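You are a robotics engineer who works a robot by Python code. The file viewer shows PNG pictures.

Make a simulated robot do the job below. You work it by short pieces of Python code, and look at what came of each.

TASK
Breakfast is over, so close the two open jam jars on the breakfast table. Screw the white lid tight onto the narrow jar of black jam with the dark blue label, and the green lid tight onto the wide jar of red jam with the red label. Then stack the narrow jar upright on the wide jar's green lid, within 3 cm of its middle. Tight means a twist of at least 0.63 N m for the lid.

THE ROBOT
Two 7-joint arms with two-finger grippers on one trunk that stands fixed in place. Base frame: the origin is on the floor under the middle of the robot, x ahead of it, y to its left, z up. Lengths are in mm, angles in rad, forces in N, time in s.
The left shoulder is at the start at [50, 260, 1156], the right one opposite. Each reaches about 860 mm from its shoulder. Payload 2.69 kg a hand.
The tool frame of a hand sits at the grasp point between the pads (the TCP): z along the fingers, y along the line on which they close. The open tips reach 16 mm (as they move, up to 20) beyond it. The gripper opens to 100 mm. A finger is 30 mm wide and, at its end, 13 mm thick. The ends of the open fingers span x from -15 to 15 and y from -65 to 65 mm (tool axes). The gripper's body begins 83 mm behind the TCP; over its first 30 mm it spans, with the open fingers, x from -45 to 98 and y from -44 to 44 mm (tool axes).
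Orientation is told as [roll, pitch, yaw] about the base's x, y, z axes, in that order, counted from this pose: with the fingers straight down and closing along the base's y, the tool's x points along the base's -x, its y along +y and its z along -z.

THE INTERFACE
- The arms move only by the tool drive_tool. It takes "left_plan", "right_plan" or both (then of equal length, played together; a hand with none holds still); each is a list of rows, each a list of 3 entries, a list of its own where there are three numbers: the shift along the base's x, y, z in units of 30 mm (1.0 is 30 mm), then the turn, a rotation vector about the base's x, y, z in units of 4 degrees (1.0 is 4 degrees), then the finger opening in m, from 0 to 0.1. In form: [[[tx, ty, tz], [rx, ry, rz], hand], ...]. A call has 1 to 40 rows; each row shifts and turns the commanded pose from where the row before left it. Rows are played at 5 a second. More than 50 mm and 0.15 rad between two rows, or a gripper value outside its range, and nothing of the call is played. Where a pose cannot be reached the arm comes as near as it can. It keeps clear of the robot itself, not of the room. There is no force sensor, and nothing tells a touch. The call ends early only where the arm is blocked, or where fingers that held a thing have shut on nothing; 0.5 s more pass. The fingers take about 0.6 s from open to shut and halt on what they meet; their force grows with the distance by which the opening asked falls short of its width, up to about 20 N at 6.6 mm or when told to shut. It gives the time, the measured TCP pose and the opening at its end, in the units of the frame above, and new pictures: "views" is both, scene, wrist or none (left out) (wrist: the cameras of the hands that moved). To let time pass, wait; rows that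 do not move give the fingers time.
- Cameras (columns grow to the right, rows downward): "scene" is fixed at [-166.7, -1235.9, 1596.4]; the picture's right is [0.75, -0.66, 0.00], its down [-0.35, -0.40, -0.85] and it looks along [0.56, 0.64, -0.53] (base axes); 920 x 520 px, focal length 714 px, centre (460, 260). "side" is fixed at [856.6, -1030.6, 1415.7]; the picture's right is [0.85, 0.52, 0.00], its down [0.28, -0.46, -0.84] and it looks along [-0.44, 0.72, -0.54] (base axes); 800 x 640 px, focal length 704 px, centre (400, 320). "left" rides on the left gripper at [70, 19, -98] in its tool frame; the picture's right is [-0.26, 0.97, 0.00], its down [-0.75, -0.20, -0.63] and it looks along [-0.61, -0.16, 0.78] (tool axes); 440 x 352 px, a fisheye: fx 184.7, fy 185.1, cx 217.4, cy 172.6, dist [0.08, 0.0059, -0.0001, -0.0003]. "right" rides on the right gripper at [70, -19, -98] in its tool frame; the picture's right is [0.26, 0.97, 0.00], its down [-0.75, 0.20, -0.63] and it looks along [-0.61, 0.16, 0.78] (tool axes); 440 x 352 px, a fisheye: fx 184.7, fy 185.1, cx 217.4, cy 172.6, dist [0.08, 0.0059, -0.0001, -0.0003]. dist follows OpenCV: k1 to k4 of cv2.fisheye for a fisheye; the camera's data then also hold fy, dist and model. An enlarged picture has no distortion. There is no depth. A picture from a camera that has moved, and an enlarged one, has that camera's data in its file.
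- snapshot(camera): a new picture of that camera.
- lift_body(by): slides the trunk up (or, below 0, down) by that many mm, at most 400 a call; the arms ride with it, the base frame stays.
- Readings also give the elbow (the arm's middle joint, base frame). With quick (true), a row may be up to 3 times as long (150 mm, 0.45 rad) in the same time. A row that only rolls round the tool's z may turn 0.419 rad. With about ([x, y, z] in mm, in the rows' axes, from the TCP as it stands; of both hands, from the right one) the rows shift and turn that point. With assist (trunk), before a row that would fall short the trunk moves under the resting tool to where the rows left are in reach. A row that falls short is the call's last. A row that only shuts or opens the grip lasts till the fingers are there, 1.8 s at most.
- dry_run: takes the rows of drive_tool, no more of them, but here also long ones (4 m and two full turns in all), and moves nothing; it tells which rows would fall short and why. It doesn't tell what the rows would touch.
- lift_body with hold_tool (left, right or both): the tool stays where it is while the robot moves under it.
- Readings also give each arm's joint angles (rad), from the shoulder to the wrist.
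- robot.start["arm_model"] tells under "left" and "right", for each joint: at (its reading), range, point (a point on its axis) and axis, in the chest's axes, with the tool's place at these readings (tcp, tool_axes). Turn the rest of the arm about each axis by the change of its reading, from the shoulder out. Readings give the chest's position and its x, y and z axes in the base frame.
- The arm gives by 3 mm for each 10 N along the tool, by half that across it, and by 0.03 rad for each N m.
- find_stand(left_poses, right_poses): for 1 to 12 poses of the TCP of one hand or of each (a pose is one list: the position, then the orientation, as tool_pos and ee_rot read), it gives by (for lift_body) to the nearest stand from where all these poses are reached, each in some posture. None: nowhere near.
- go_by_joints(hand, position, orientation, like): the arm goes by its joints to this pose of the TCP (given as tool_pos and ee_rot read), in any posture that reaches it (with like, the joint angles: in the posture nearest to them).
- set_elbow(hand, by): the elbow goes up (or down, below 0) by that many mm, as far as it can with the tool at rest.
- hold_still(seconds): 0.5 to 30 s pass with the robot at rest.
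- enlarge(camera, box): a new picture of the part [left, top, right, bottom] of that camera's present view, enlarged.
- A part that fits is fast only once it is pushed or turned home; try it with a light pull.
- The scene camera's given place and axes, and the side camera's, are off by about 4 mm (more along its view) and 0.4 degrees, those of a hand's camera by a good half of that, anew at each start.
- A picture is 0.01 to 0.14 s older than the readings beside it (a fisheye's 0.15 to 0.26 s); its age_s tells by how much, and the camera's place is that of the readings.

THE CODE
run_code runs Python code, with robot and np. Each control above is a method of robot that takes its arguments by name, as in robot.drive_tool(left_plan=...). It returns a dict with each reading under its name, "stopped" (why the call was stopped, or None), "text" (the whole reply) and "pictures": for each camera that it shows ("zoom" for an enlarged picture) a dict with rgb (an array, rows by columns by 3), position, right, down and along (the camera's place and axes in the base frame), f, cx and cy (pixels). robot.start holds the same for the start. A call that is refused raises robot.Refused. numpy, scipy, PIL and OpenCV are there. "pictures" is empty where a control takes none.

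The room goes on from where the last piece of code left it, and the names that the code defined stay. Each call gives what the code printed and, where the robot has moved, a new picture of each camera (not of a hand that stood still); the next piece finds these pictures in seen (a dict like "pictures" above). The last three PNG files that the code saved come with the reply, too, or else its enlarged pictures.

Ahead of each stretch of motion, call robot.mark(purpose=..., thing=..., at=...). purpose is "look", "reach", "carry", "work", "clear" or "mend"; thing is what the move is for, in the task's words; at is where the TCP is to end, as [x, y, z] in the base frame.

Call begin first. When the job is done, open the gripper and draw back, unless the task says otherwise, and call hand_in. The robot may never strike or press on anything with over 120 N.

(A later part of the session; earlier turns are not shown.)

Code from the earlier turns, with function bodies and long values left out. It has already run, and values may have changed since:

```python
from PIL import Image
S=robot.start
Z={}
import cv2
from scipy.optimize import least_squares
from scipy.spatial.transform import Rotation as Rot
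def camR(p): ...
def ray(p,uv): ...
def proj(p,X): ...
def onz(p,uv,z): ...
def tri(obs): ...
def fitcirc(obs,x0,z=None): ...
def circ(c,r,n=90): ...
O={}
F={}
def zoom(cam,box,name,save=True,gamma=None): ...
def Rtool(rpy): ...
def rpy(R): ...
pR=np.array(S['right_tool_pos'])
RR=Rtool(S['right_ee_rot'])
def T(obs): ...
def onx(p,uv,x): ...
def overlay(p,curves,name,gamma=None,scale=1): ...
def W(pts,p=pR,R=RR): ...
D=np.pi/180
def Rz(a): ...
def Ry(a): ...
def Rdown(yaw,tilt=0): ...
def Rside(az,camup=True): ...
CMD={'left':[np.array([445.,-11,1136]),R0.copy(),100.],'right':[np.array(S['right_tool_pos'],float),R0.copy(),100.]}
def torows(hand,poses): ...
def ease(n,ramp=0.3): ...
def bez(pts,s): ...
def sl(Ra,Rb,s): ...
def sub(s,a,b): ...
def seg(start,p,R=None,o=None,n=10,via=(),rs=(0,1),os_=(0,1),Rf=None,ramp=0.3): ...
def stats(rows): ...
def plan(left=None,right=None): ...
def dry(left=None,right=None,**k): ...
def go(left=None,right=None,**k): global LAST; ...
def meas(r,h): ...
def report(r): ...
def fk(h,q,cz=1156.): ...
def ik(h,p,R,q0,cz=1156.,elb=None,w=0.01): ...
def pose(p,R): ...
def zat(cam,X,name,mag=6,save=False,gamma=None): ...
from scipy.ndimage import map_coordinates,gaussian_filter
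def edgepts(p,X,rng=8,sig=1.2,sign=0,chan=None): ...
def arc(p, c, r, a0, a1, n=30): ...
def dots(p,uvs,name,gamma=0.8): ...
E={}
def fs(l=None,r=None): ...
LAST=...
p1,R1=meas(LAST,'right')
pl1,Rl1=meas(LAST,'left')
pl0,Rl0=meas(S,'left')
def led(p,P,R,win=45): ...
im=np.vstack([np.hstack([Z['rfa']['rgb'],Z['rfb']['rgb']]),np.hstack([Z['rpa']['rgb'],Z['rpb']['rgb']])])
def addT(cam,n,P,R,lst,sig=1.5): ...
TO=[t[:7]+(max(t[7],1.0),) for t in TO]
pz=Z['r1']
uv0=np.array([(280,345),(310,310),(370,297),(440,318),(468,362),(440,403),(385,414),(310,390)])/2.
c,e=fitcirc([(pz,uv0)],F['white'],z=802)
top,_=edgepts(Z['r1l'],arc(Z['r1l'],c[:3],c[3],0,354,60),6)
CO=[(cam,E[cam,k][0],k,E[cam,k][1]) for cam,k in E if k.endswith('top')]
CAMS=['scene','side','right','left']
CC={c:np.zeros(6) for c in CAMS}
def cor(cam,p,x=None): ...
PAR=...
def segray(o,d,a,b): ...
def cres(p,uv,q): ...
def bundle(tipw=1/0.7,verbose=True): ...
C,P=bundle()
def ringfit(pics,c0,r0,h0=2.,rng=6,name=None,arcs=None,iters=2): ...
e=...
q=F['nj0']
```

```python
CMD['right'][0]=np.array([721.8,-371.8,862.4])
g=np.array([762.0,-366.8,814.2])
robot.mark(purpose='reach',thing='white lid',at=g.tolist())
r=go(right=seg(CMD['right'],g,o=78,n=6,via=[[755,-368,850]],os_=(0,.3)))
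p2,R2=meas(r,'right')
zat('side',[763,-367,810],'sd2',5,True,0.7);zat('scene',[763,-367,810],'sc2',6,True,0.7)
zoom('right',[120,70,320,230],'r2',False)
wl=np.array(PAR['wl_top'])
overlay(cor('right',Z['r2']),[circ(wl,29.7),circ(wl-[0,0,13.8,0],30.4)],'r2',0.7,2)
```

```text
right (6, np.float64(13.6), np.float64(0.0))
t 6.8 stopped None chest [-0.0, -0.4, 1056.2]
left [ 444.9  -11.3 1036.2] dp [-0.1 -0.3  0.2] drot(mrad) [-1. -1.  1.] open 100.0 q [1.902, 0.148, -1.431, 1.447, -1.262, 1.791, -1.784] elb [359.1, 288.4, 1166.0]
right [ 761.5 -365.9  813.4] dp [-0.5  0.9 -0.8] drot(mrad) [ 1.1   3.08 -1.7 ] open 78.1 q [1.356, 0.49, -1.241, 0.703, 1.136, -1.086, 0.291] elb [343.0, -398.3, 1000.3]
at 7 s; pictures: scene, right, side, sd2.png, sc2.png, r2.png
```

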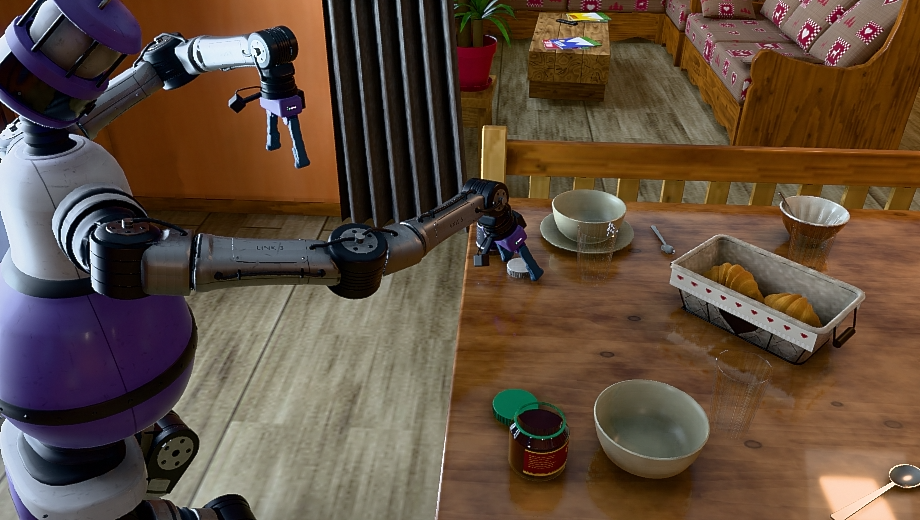

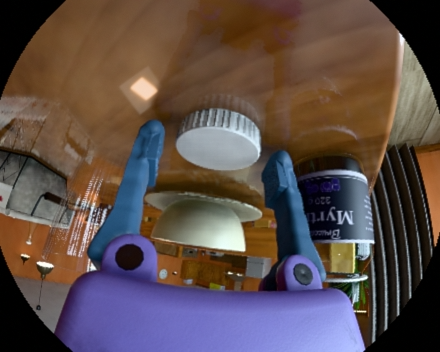

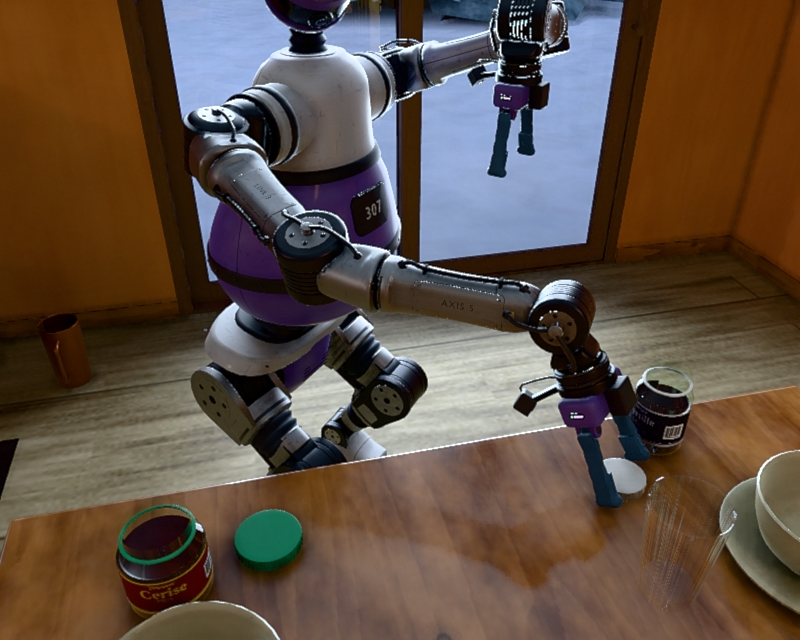

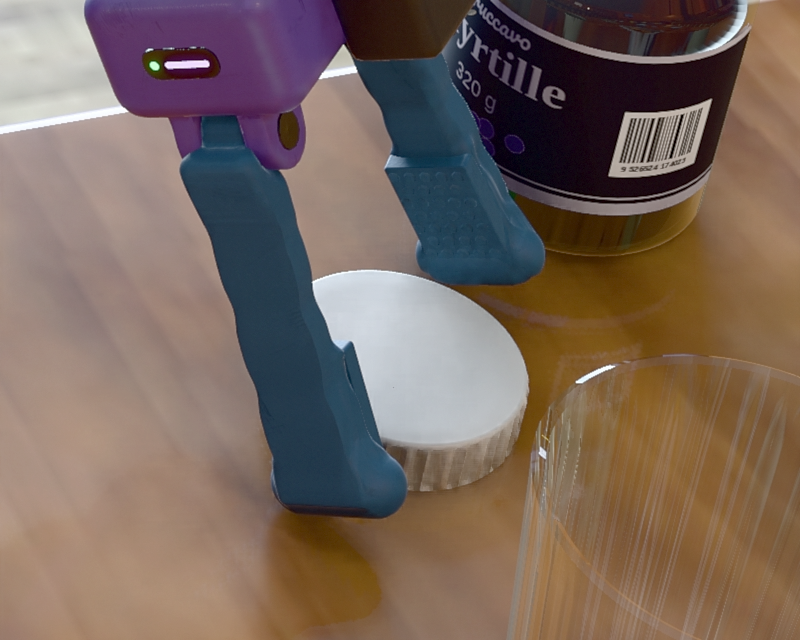

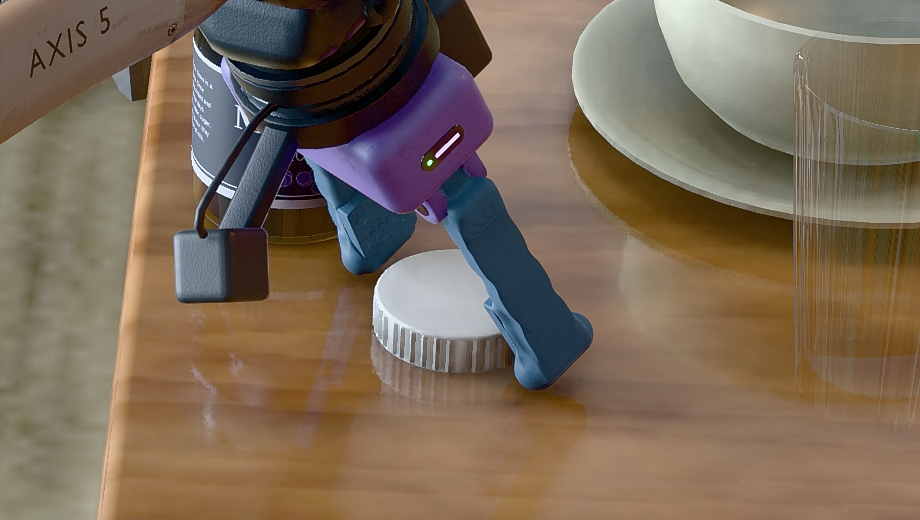

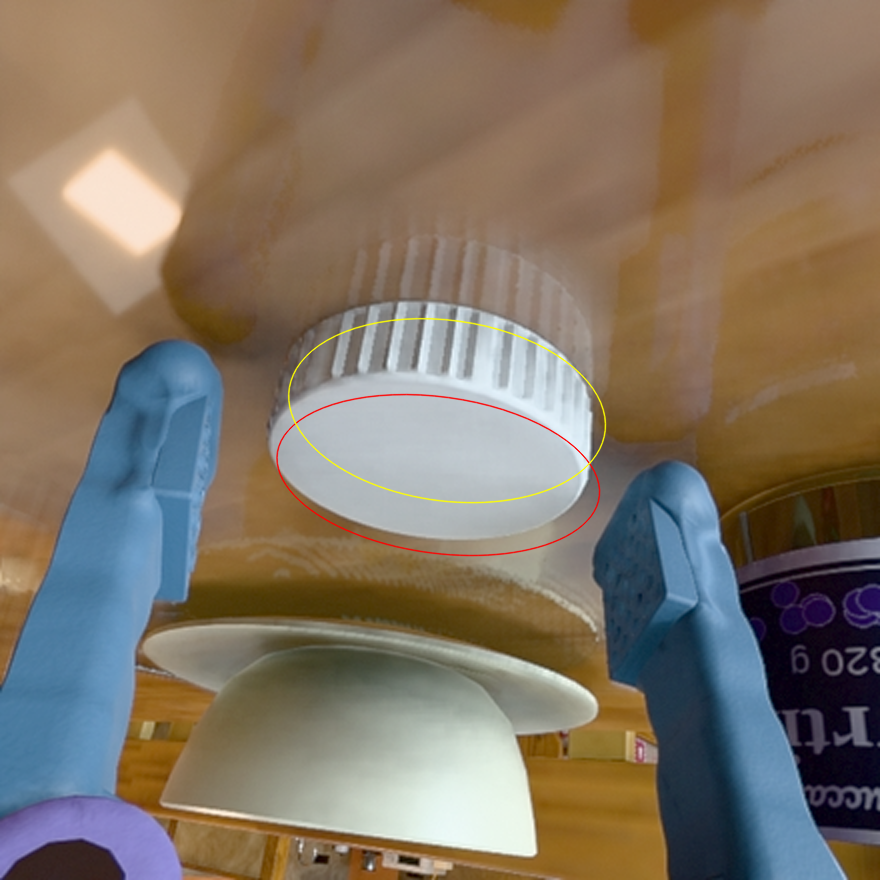

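```python
for n,P,R in (('r_f',pR,RR),('r1',p1,R1),('r1l',p1,R1),('rfa',p1,R1),('r2',p2,R2)):
    print(n,R.T@(Z[n]['position']-P),1000*R.T@Z[n]['along'],Z[n]['age_s'])
def ledpos(ns,P,R):
    o=[(cor(c,Z[n]),led(cor(c,Z[n]),P+R@[-1,-2,-6],R)) for c,n in zip(('side','scene'),ns)]
    X,e=tri(o);return X-(P+R@PAR['led']),e,[uv-proj(p,P+R@PAR['led'])[0] for p,uv in o]
print(ledpos(('sd2','sc2'),p2,R2));print(ledpos(('sd1','sc1'),p1,R1));print(ledpos(('c','sc_rf'),pR,RR));print(ledpos(('sdl1','scl1'),pl1,Rl1))
r=robot.snapshot(camera='right');print(r['text'])
zoom('right',[120,70,320,230],'r2b',False);print(np.abs(Z['r2b']['rgb'].astype(float)-Z['r2']['rgb']).mean(),Z['r2b']['position'],Z['r2']['position'])
P_,Q_,_=fk('right',LAST['right_joint angles'],1056.2);print(P_,p2)
```

```text
r_f [ 68.52 -17.83 -98.8 ] [-609.36  162.79  776.  ] 0.192
r1 [ 69.26 -18.04 -98.4 ] [-609.69  160.16  776.28] 0.216
r1l [ 69.26 -18.04 -98.4 ] [-609.69  160.16  776.28] 0.216
rfa [ 69.26 -18.04 -98.4 ] [-609.69  160.16  776.28] 0.216
r2 [ 70.47 -20.28 -97.46] [-607.74  158.82  778.08] 0.215
(array([-0.78, -0.13, -0.44]), [np.float64(0.07960922078478347), np.float64(0.0796092207845989)], [array([-3.65,  0.31]), array([-1.36,  2.33])])
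(array([-0.03, -0.31,  0.25]), [np.float64(0.16368419851549582), np.float64(0.16368419851554622)], [array([-0.26, -0.83]), array([0.77, 0.17])])
(array([ 0.07,  0.2 , -0.18]), [np.float64(0.021634483223676386), np.float64(0.021634483223846306)], [array([1.02, 0.52]), array([-0.14,  0.42])])
(array([ 0.01, -0.2 ,  0.22]), [np.float64(0.18762417474167478), np.float64(0.1876241747417348)], [array([ 0.01, -1.25]), array([0.34, 0.07])])
taken
3.602021349862259 [ 651.6 -378.4  864.8] [ 651.6 -378.4  864.8]
[ 761.17 -367.29  813.1 ] [ 761.5 -365.9  813.4]
at 7 s; pictures: 070_zoom.png
```

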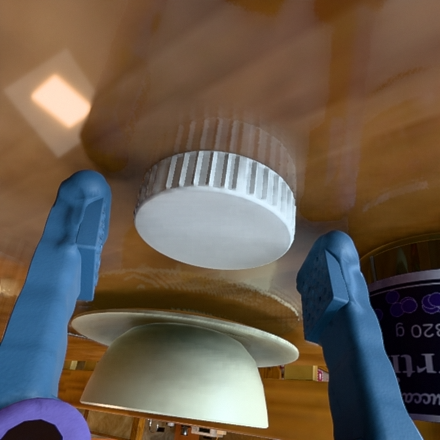

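```python
def orth(M): U,_,Vt=np.linalg.svd(M);return U@Vt
def mount(h):
    s=1 if h=='left' else -1;a=15*D;t=39*D
    along=np.array([-np.sin(t)*np.cos(a),-s*np.sin(t)*np.sin(a),np.cos(t)]);right=np.array([-s*np.sin(a),np.cos(a),0])
    return np.array([70.,19*s,-98]),np.array([right,np.cross(along,right),along])
print(mount('right'))
def cor(cam,p,x=None,at=None):
    x=CC[cam] if x is None else x
    if cam in('left','right'):
        P,R=at if at is not None else meas(LAST,cam);m,M=mount(cam);pos=P+R@m;M=M@R.T
    else: M=orth(camR(p));pos=p['position']
    N=Rot.from_rotvec(x[:3]*D).as_matrix()@M;q=dict(p);q['right'],q['down'],q['along']=N;q['position']=pos+M.T@x[3:];return q
STP={'r0':(pR,RR),'r1':(p1,R1),'r2':(p2,R2),'l0':(pl0,Rl0),'l1':(pl1,Rl1)}
TO2=[(c,p,[k for k in STP if STP[k][0] is P][0],f,s,uv,sg) for c,p,P,R,f,s,uv,sg in TO]
def addled(st,ns):
    P,R=STP[st]
    for c,n in zip(('side','scene'),ns):
        if n:TO2.append((c,Z[n],st,'led',(1,1),led(cor(c,Z[n]),P+R@[-1,-2,-6],R),.6))
addled('r2',('sd2','sc2'))
TO2+=[('side',Z['sd2'],'r2','piv',(-1,-1),np.array([288,131.]),2)]
pz=cor('right',Z['r2b'],at=STP['r2']);uv0=np.array([(268,440),(310,388),(400,372),(520,398),(590,475),(550,525),(460,539),(330,505)])/2.
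c,e=fitcirc([(pz,uv0)],wl,z=802);top,_=edgepts(pz,arc(pz,c[:3],c[3],0,354,60),3)
CO2=[(c,p,k,uv,'r1') for c,p,k,uv in CO]+[('right',Z['r2b'],'wl_top',top,'r2')]
SC={}
def stp(k,x=None):
    x=SC.get(k,np.zeros(6)) if x is None else x;P,R=STP[k];return P+x[:3],Rot.from_rotvec(x[3:]/1000).as_matrix()@R
def bundle(tipw=1/0.7,verbose=True):
    keys=list(PAR);sk=list(STP);x0=np.concatenate([CC[c] for c in CAMS]+[PAR[k] for k in keys]+[SC.get(k,np.zeros(6)) for k in sk])
    def un(x):
        C={c:x[6*i:6*i+6] for i,c in enumerate(CAMS)};P={};j=24
        for k in keys:P[k]=x[j:j+len(PAR[k])];j+=len(PAR[k])
        return C,P,{k:x[j+6*i:j+6*i+6] for i,k in enumerate(sk)}
    def res(x,show=False):
        C,P,T=un(x);r=[]
        for c in CAMS:
            s=1 if c in('scene','side') else .55;r+=list(C[c]/(s*np.array([.3,.3,.3,3,3,5])))
        for k in sk:r+=list(T[k]/[.5,.5,.5,2,2,2])
        A={k:stp(k,T[k]) for k in sk};cache={}
        for cam,p,st,f,s,uv,sig in TO2:
            Pp,R=A[st]
            if id(p) not in cache: cache[id(p)]=cor(cam,p,C[cam],A[st])
            q=cache[id(p)];v=P[f]
            if f=='tip': e=[(segray(q['position'],ray(q,uv)[0],Pp+R@[v[0],v[1]*s[1],v[2]],Pp+R@[-v[0],v[1]*s[1],v[2]])-v[3])/.7]
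            else: e=(proj(q,Pp+R@[v[0]*s[0],v[1]*s[1],v[2]])[0]-uv)/sig
            if show and np.max(np.abs(e))>2:print(cam,st,f,s,np.array(e))
            r+=list(e)
        for cam,p,k,uv,st in CO2:
            e=cres(cor(cam,p,C[cam],A[st]),uv,P[k]);r+=list(e/.8)
            if show:print(cam,k,st,e.mean().round(2),e.std().round(2))
        r.append((P['tip'][2]+P['tip'][3]-16)*tipw);r.append((P['wl_top'][2]-P['gl_top'][2])/.5)
        return np.array(r)
    s=least_squares(res,x0,loss='soft_l1',max_nfev=25);C,P,T=un(s.x);sd=np.sqrt(np.diag(np.linalg.inv(s.jac.T@s.jac)));_,Ps,_=un(sd)
    if verbose:
        res(s.x,True)
        for c in C:print(c,C[c])
        for k in P:print(k,P[k],'+-',Ps[k])
        for k in T:print(k,T[k])
    CC.update(C);PAR.update({k:list(v) for k,v in P.items()});SC.update(T)
bundle()
wl=np.array(PAR['wl_top']);print('tcp',stp('r2')[0],'cmd',CMD['right'][0])
overlay(cor('right',Z['r2b'],at=stp('r2')),[circ(wl,29.7),circ(wl-[0,0,13.8,0],30.4)],'r2',0.7,2)
```

```text
(array([ 70., -19., -98.]), array([[ 0.26,  0.97,  0.  ],
       [-0.75,  0.2 , -0.63],
       [-0.61,  0.16,  0.78]]))
side wl_top r1 -0.06 0.4
scene wl_top r1 -0.01 0.44
side gl_top r1 -0.04 0.38
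scene gl_top r1 0.05 0.19
right wl_top r1 0.15 0.41
right wl_top r2 -0.05 0.39
scene [-0.19  0.11  0.    4.78 -0.51 -4.36]
side [-0.1   0.01 -0.11 -0.2  -2.67 -0.63]
right [-0.15 -0.03 -0.02  0.43  0.06 -1.34]
left [ 0. -0. -0. -0.  0.  0.]
led [   6.83  -44.91 -100.73] +- [0.22 0.35 0.68]
pad [ 10.29  43.16 -21.61] +- [0.14 0.19 0.7 ]
padb [10.44 51.2   5.16] +- [0.55 0.51 1.07]
piv [ 11.79  31.98 -75.09] +- [0.25 0.23 0.69]
tip [ 7.9  57.6   8.19  8.02] +- [0.75 0.3  0.92 0.66]
wl_top [ 763.09 -366.62  803.69   29.66] +- [0.55 0.41 0.79 0.1 ]
gl_top [ 458.83 -657.08  804.07   36.36] +- [0.59 0.62 0.88 0.13]
r0 [ 0.17  0.42 -0.39  0.67  0.1   0.42]
r1 [-0.06 -0.09 -0.41  0.18  3.43 -0.13]
r2 [ 0.04 -0.16  0.27  3.02 -7.44 -0.45]
l0 [-0.13 -0.05  0.03  0.07  0.07 -0.1 ]
l1 [-0.04  0.02  0.35  0.19  0.24 -0.2 ]
tcp [ 761.54 -366.06  813.67] cmd [ 762.  -366.8  814.2]
at 7 s; pictures: r2.png
```

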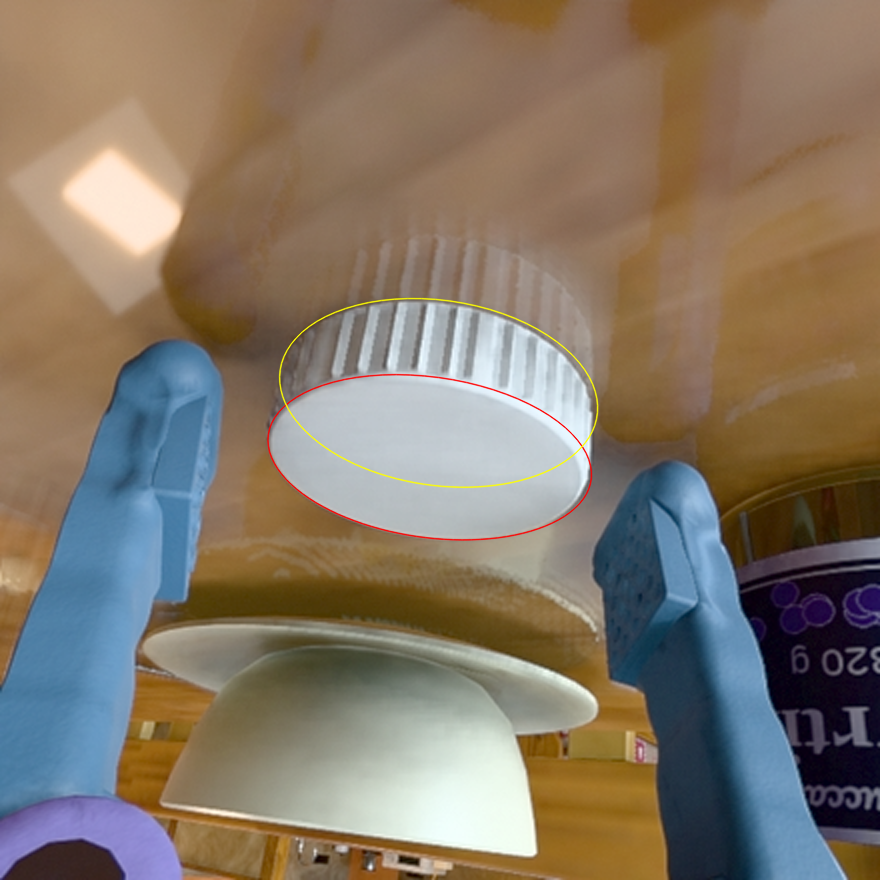

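```python
def grip(h,o,n=1): return [[CMD[h][0].copy(),CMD[h][1].copy(),o] for _ in range(n)]
r=go(right=grip('right',64)+grip('right',50))
zoom('right',[120,70,320,230],'r3',False)
overlay(cor('right',Z['r3'],at=stp('r2')),[circ(wl,29.7),circ(wl-[0,0,13.8,0],30.4)],'r3',0.7,2)
zat('side',[763,-367,810],'sd3',5,True,0.7)
for k,n in (('narrow_rim','nj0'),('wide_rim','wj0')):
    o=[(cor(c,p),uv) for c,(p,uv) in zip(('side','scene'),O[k])];f,e=fitcirc(o,F[k])
    q,e=ringfit([cor('side',Z['side_'+n]),cor('scene',Z['scene_'+n])],f[:3]-[0,0,.3],f[3]+.3,2,4);print(q,e);F[n]=q
```

```text
right (2, np.float64(0.0), np.float64(0.0))
t 8.0 stopped None chest [-0.0, -0.4, 1056.2]
left [ 444.9  -11.4 1036.3] dp [-0.1 -0.4  0.3] drot(mrad) [-1. -1.  1.] open 100.0 q [1.902, 0.148, -1.431, 1.447, -1.262, 1.791, -1.784] elb [361.6, 288.3, 1162.7]
right [ 761.6 -365.7  813.5] dp [-0.4  1.1 -0.7] drot(mrad) [ 0.95  1.08 -1.7 ] open 59.4 q [1.356, 0.489, -1.241, 0.703, 1.136, -1.086, 0.291] elb [343.0, -398.3, 1000.3]
[ 777.14 -263.9   884.86   29.53    1.64] 0.07046421528659291
[ 408.7  -752.86  872.62   36.49    0.95] 0.16353124064505492
at 8 s; pictures: scene, right, side, r3.png, sd3.png
```

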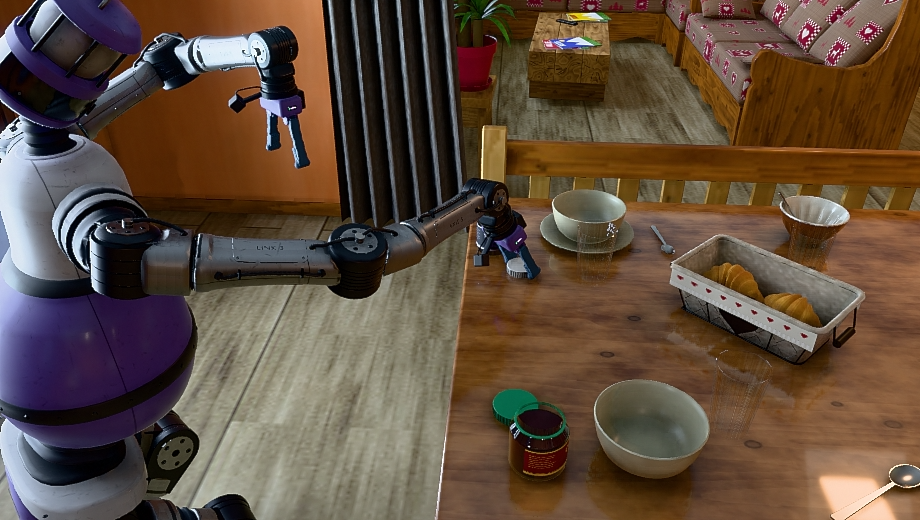

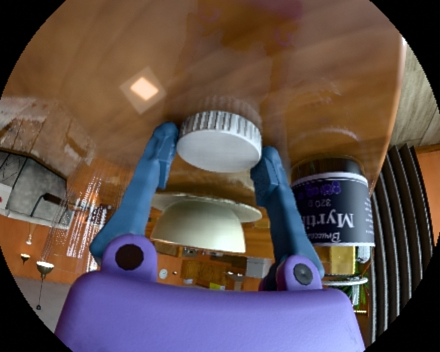

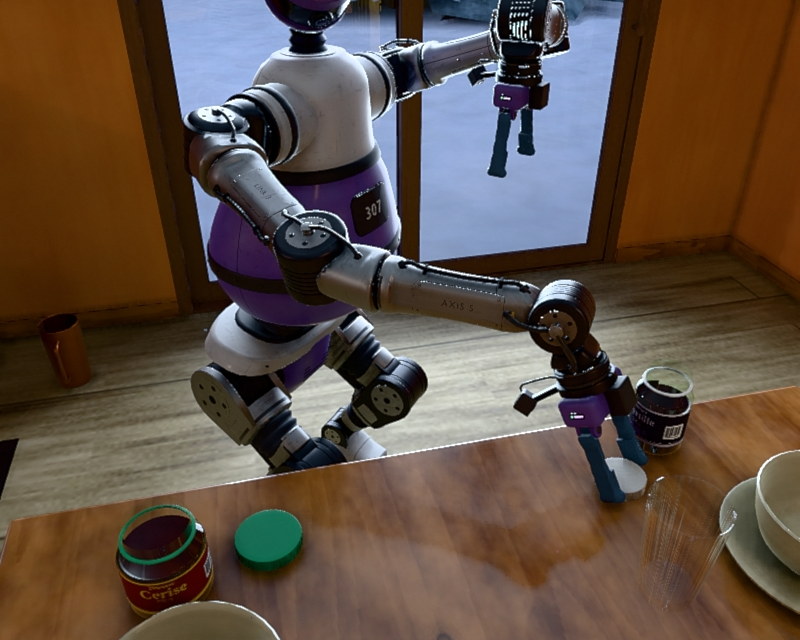

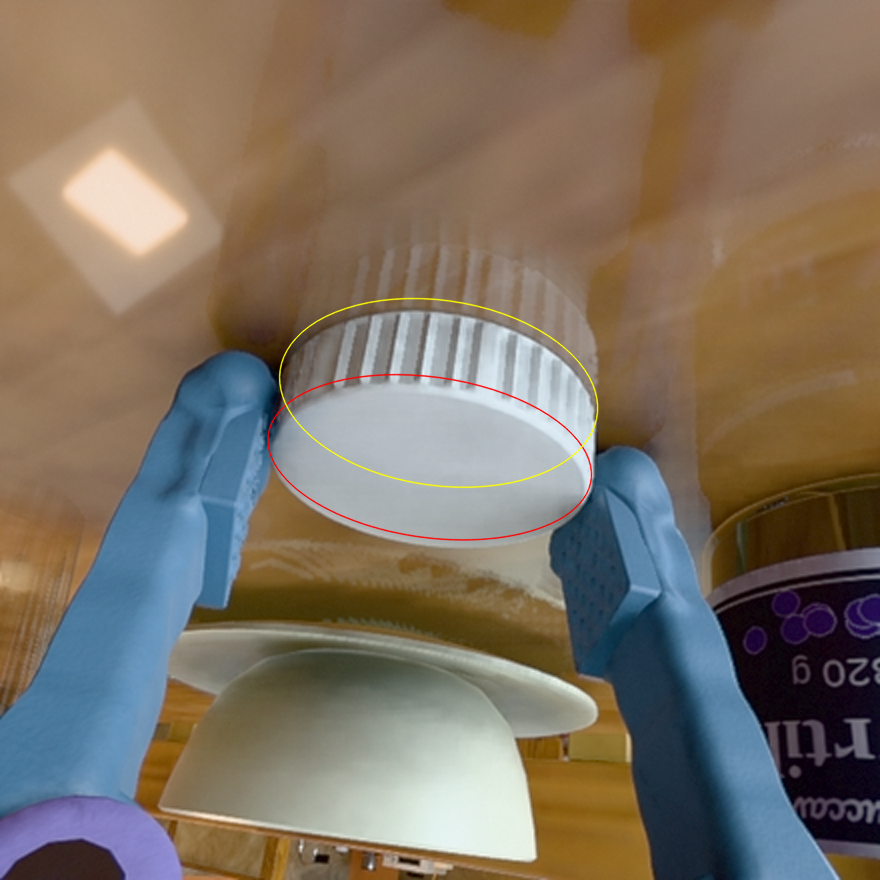

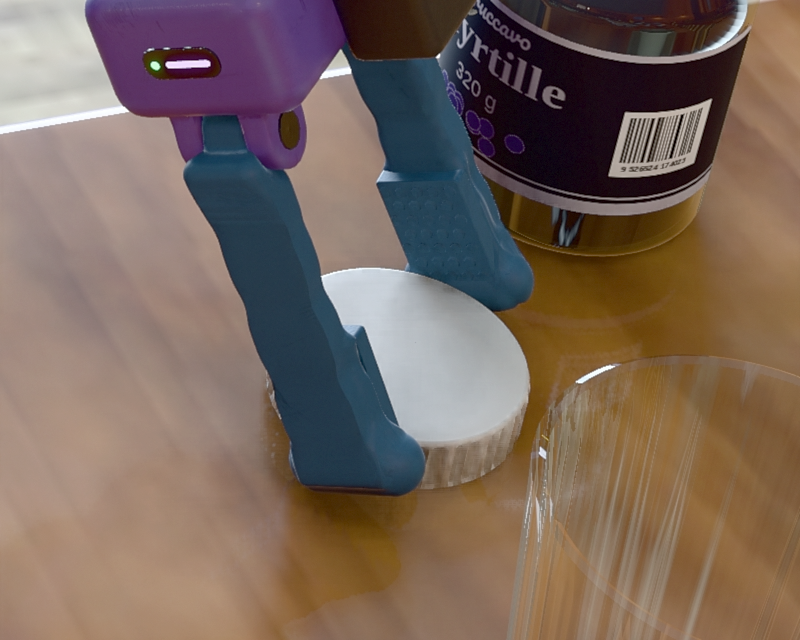

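```python
tg=np.array([775.8,-264.3,929.5])
ps=seg(CMD['right'],tg,n=13,via=[[762,-372,925],[765,-365,965],[775.8,-264.3,965]])
print(np.array([p[0] for p in ps]))
d=dry(right=ps)
if 'every row' in d['text']:
    robot.mark(purpose='carry',thing='white lid',at=[776,-264,912])
    r=go(right=ps+ps[-1:])
    zat('side',[777,-264,900],'sd4',6,True,0.7);zat('scene',[777,-264,900],'sc4',6,True,0.7)
    zoom('right',[145,50,295,190],'r4',False)
    nj=F['nj0'];overlay(cor('right',Z['r4']),[circ(nj,29.5),circ(nj[:3]+[0,0,14],26.5)],'r4',0.7,2)
```

```text
[[ 762.01 -367.18  822.73]
 [ 762.11 -367.82  845.22]
 [ 762.51 -367.14  874.14]
 [ 763.39 -363.11  901.5 ]
 [ 764.72 -354.97  922.72]
 [ 766.45 -342.8   937.89]
 [ 768.48 -327.27  947.48]
 [ 770.64 -309.66  951.89]
 [ 772.72 -291.85  951.45]
 [ 774.46 -276.51  946.54]
 [ 775.46 -267.4   938.98]
 [ 775.78 -264.53  932.2 ]
 [ 775.8  -264.3   929.5 ]]
right (13, np.float64(28.9), np.float64(0.0))
every row is in reach
right (14, np.float64(28.9), np.float64(0.0))
t 10.9 stopped None chest [-0.0, -0.2, 1056.8]
left [ 444.9  -11.3 1036.2] dp [-0.1 -0.3  0.2] drot(mrad) [-1. -1.  3.] open 100.0 q [1.901, 0.148, -1.431, 1.449, -1.262, 1.789, -1.784] elb [361.5, 287.5, 1166.5]
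right [ 777.9 -264.9  926.5] dp [ 2.1 -0.6 -3. ] drot(mrad) [-0.79  1.2  -2.67] open 59.4 q [1.55, 0.293, -1.236, 0.637, 1.098, -1.281, 0.4] elb [370.5, -336.6, 1056.1]
at 11 s; pictures: scene, right, side, sd4.png, sc4.png, r4.png
```

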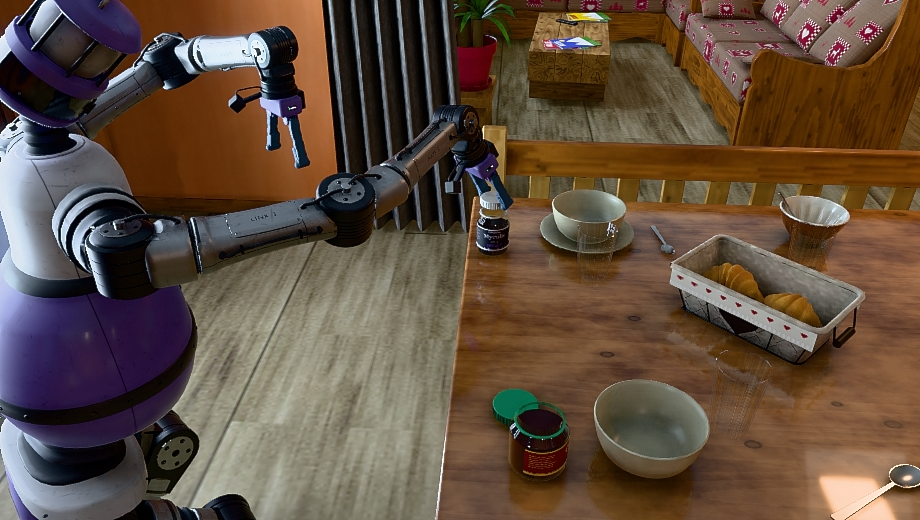

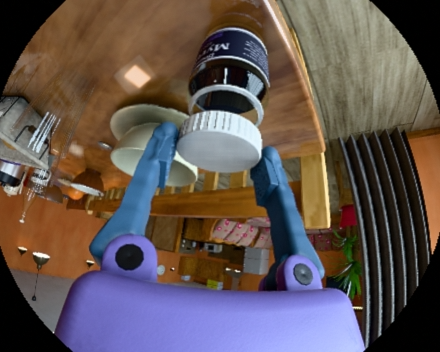

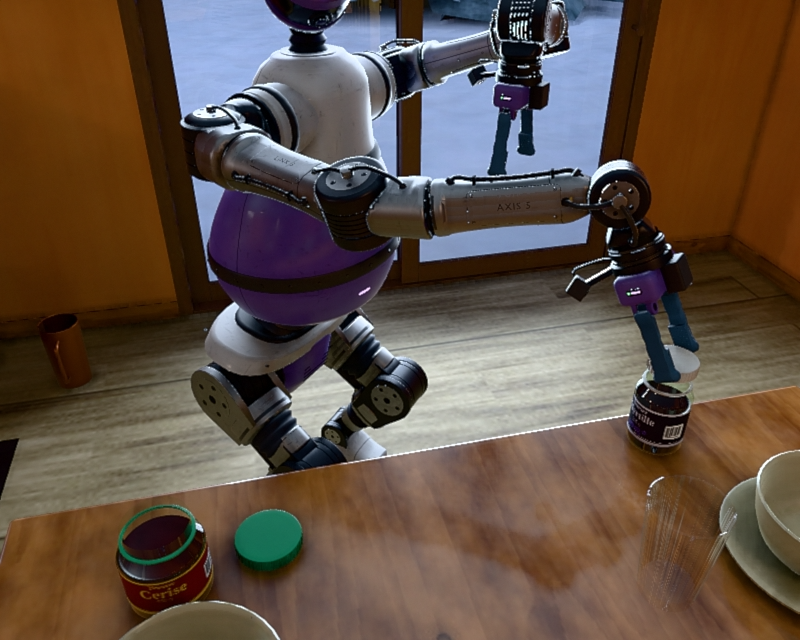

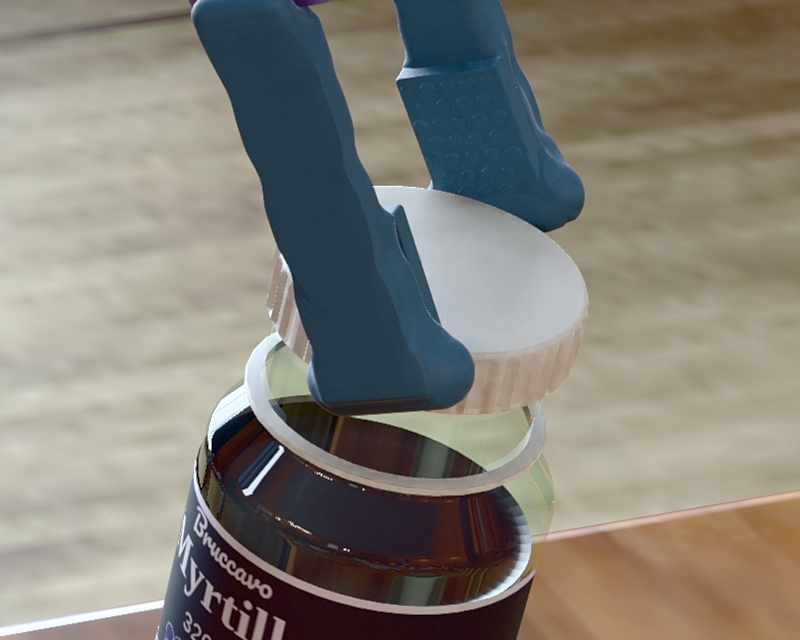

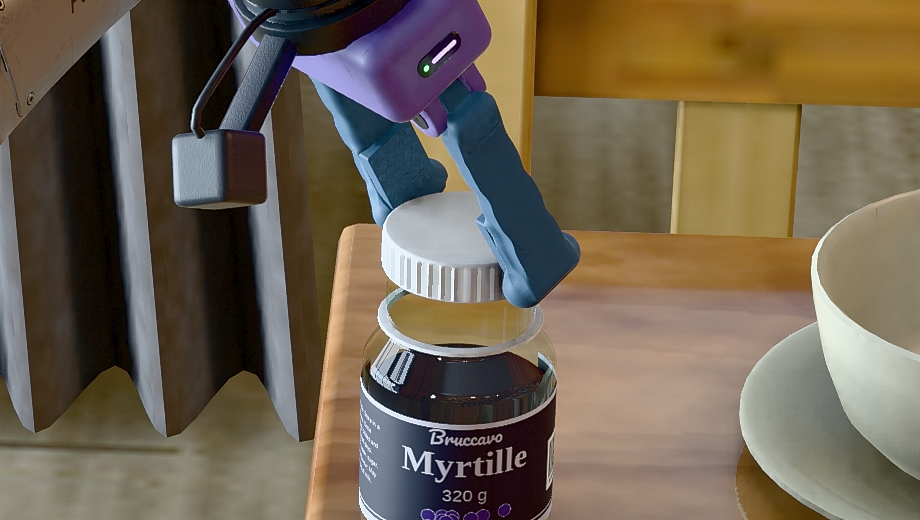

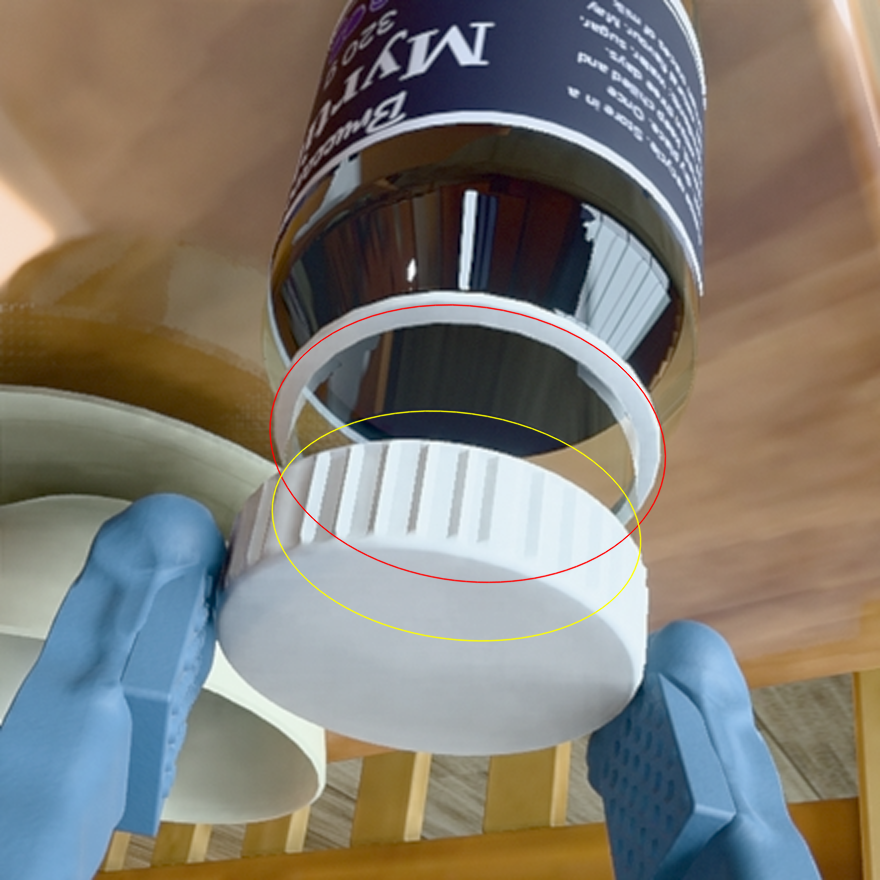

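```python
def tiltR(t): return Rot.from_rotvec([t[0]*D,t[1]*D,0]).as_matrix()
def tcam(p,q):
    # camera seen from the thing's frame (origin q[:3], tilt q[3:5])
    T=tiltR(q[3:5]);c=dict(p);c['position']=T.T@(p['position']-q[:3])
    for k in('right','down','along'):c[k]=T.T@p[k]
    return c
def notfinger(p,uv):
    im=gaussian_filter(p['rgb'].astype(float),(1.5,1.5,0));r,g,b=im[...,0],im[...,1],im[...,2]
    m=((b>1.45*r+4)&(g>1.25*r)&(b>0.95*g)).astype(np.uint8);m=cv2.morphologyEx(m,cv2.MORPH_OPEN,np.ones((5,5)));m=cv2.dilate(m,np.ones((13,13)))
    u=np.round(uv).astype(int);ok=(u[:,0]>3)&(u[:,1]>3)&(u[:,0]<m.shape[1]-4)&(u[:,1]<m.shape[0]-4)
    ok[ok]=m[u[ok,1],u[ok,0]]==0;return ok
def objfit(items,q0,name=None,rng=(12,6,3.5),tilt=True,mask=True):
    # items: (pic,[(dz,r,a0,a1),...])
    q=np.array(list(q0)+[0]*(5-len(q0)),float);t0=q[3:].copy()
    for rg in rng:
        ob=[]
        for p,arcs in items:
            c=tcam(p,q)
            for dz,r,a,b in arcs:
                X=arc(c,np.array([0,0,dz]),r,a,b,max(4,int((b-a)/5)));uv,st=edgepts(c,X,rg)
                ok=(notfinger(p,uv)&notfinger(p,proj(c,X))) if mask else st>-1
                ok&=st>1.0
                if ok.any():ob.append((p,dz,r,uv[ok]))
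        s=least_squares(lambda q:np.concatenate([cres(tcam(p,q),uv,np.array([0,0,dz,r])) for p,dz,r,uv in ob]+[(q[3:]-t0)*(0.02 if tilt else 100)]),q,loss='soft_l1' if rg==rng[0] else 'cauchy',f_scale=.3);q=s.x
    if name:
        ims=[dots(p,[o[3] for o in ob if o[0] is p],None) for p,_ in items];H=max(i.shape[0] for i in ims)
        Image.fromarray(np.hstack([np.pad(i,((0,H-i.shape[0]),(0,0),(0,0)))[:,max(0,i.shape[1]//2-280):i.shape[1]//2+280] for i in ims])).save(name+'.png')
    return q,round(float(np.median(np.abs(s.fun))),2)
WL=[(0,29.7,0,355),(-13.5,30.0,-60,60)];GL=[(0,36.4,0,355),(-13.5,36.7,-60,60)]
sd,sc,rc=cor('side',Z['sd4']),cor('scene',Z['sc4']),cor('right',Z['r4'])
print('lid on table',objfit([(cor('side',Z['side_wl0']),WL),(cor('scene',Z['scene_wl0']),WL)],wl[:3]))
print('lid fixed',objfit([(sd,WL),(sc,WL)],[779,-265,917],'f1'))
print('ring fixed',objfit([(sd,[(-1.64,29.53,-85,85)]),(sc,[(-1.64,29.53,-85,85)])],nj[:3],tilt=False,rng=(4,3)))
print('lid hand',objfit([(rc,WL)],[779,-265,917],'f2'))
print('ring hand',objfit([(rc,[(-1.64,29.53,-80,80),(0,29.53,-105,-85)])],nj[:3],'f3',tilt=False,rng=(4,3)))
```

```text
lid on table (array([ 763.09, -366.86,  803.72,    0.02,   -0.08]), 0.1)
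lid fixed (array([ 778.17, -264.34,  918.56,    0.81,    0.17]), 0.13)
ring fixed (array([ 777.23, -263.86,  884.76,   -0.  ,   -0.  ]), 0.06)
lid hand (array([ 779.67, -265.42,  918.8 ,    0.64,    1.59]), 0.2)
ring hand (array([ 779.31, -263.96,  881.76,   -0.  ,    0.  ]), 0.07)
at 11 s; pictures: f1.png, f2.png, f3.png
```

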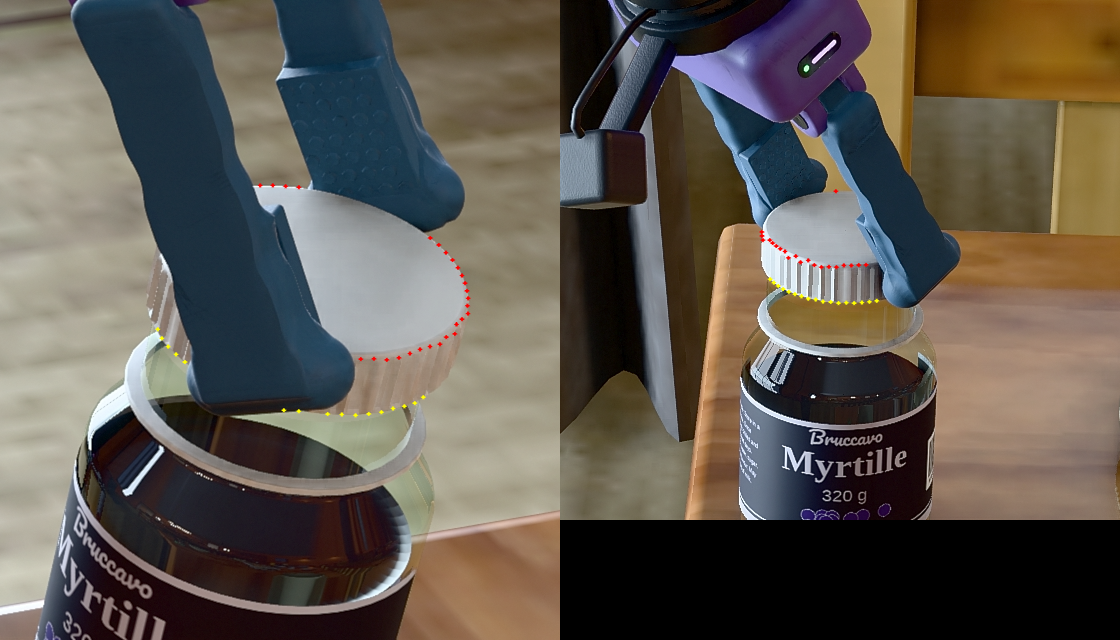

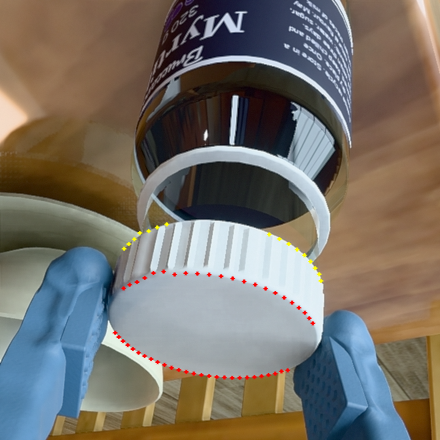

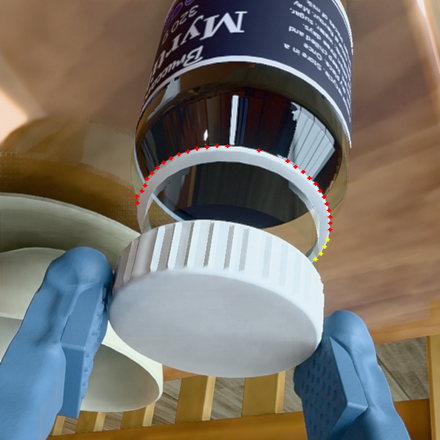

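```python
c0=CMD['right'][0];tg=c0+[-0.8,0.6,-11]
ps=seg(CMD['right'],tg,n=4,via=[c0+[-0.8,0.6,-2]])
r=go(right=ps)
def lookn(tag,z):
    zat('side',[777,-264,900],'sd'+tag,6,False);zat('scene',[777,-264,900],'sc'+tag,6,False);zoom('right',[145,50,295,190],'r'+tag,False)
    sd,sc,rc=cor('side',Z['sd'+tag]),cor('scene',Z['sc'+tag]),cor('right',Z['r'+tag])
    q=objfit([(sd,WL),(sc,WL)],[777.3,-264,z],'f1');print('lid fixed',q)
    print('ring fixed',objfit([(sd,[(-1.64,29.53,-85,85)]),(sc,[(-1.64,29.53,-85,85)])],nj[:3],tilt=False,rng=(4,3)))
    print('lid hand',objfit([(rc,WL)],q[0][:3],'f2'))
lookn('5',907.6)
```

```text
right (4, np.float64(4.1), np.float64(0.0))
t 12.0 stopped None chest [-0.1, -0.2, 1056.8]
left [ 444.9  -11.4 1036.3] dp [-0.1 -0.4  0.3] drot(mrad) [-1. -1.  3.] open 100.0 q [1.901, 0.148, -1.431, 1.449, -1.262, 1.789, -1.784] elb [361.5, 287.5, 1166.5]
right [ 775.5 -264.1  918.3] dp [ 0.5 -0.4 -0.2] drot(mrad) [ 0.95  1.08 -1.7 ] open 59.4 q [1.532, 0.3, -1.237, 0.658, 1.091, -1.272, 0.415] elb [370.3, -340.4, 1048.8]
lid fixed (array([ 777.12, -263.13,  908.64,    0.95,    0.16]), 0.15)
ring fixed (array([ 777.13, -263.87,  884.82,    0.  ,   -0.  ]), 0.07)
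lid hand (array([ 777.46, -264.57,  910.05,    0.55,    0.51]), 0.17)
at 12 s; pictures: scene, right, side, f1.png, f2.png
```

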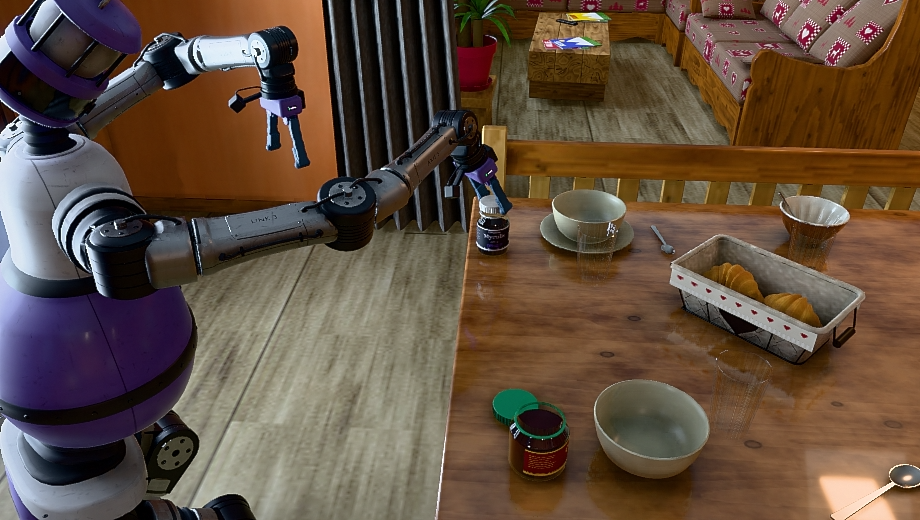

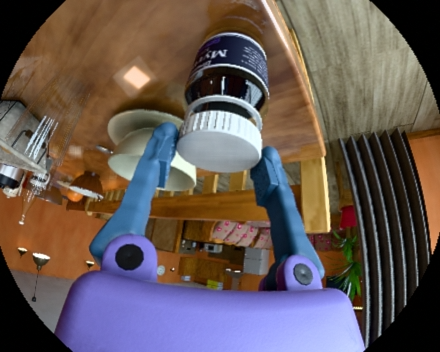

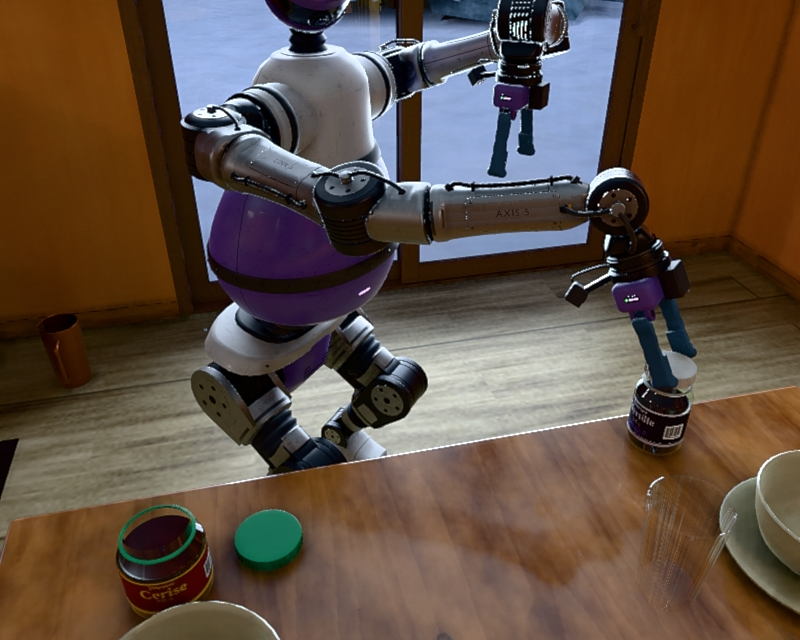

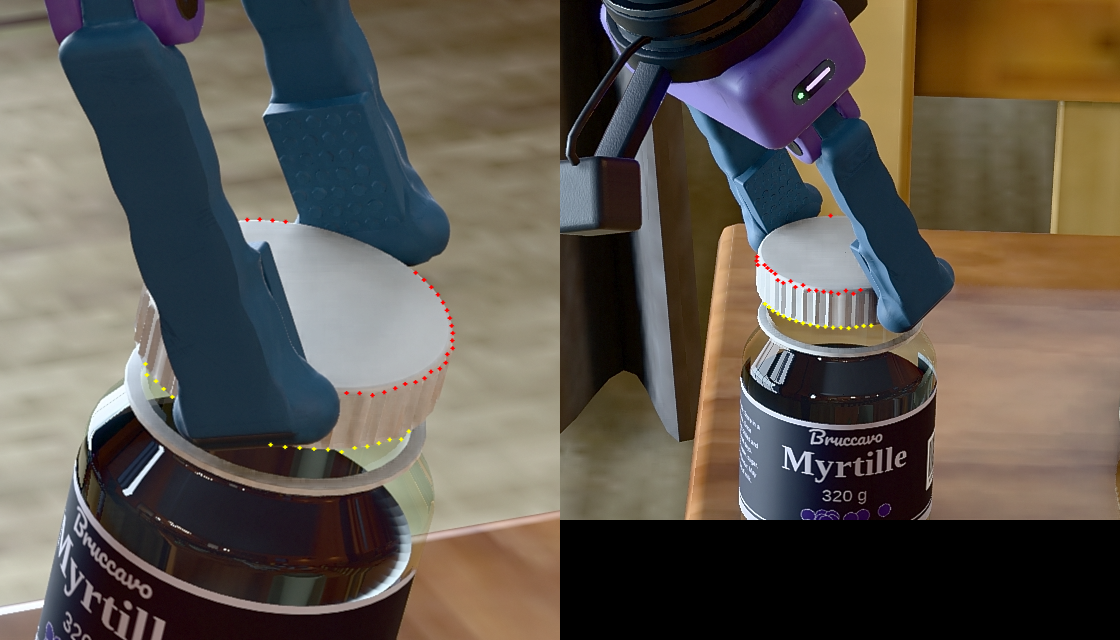

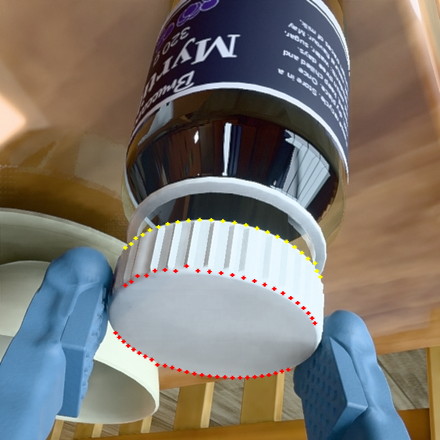

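```python
c0=CMD['right'][0]
r=go(right=seg(CMD['right'],c0+[0,-0.4,-6.5],n=3))
lookn('6',903)
```

```text
right (3, np.float64(2.6), np.float64(0.0))
t 12.9 stopped None chest [-1.6, 0.7, 1056.8]
left [ 445.3  -11.  1037. ] dp [0.3 0.  1. ] drot(mrad) [-1. -1.  3.] open 100.0 q [1.901, 0.148, -1.431, 1.449, -1.262, 1.789, -1.784] elb [361.5, 287.5, 1166.5]
right [ 774.9 -263.1  913.8] dp [-0.1  1.   1.8] drot(mrad) [ 0.95  1.08 -1.7 ] open 59.4 q [1.524, 0.302, -1.236, 0.658, 1.089, -1.265, 0.414] elb [369.8, -339.0, 1048.0]
lid fixed (array([ 776.89, -263.58,  905.27,    0.97,   -0.06]), 0.14)
ring fixed (array([ 776.88, -263.79,  884.8 ,    0.  ,   -0.  ]), 0.05)
lid hand (array([ 774.23, -263.67,  907.49,    1.08,    2.19]), 0.24)
at 13 s; pictures: scene, right, side, f1.png, f2.png
```

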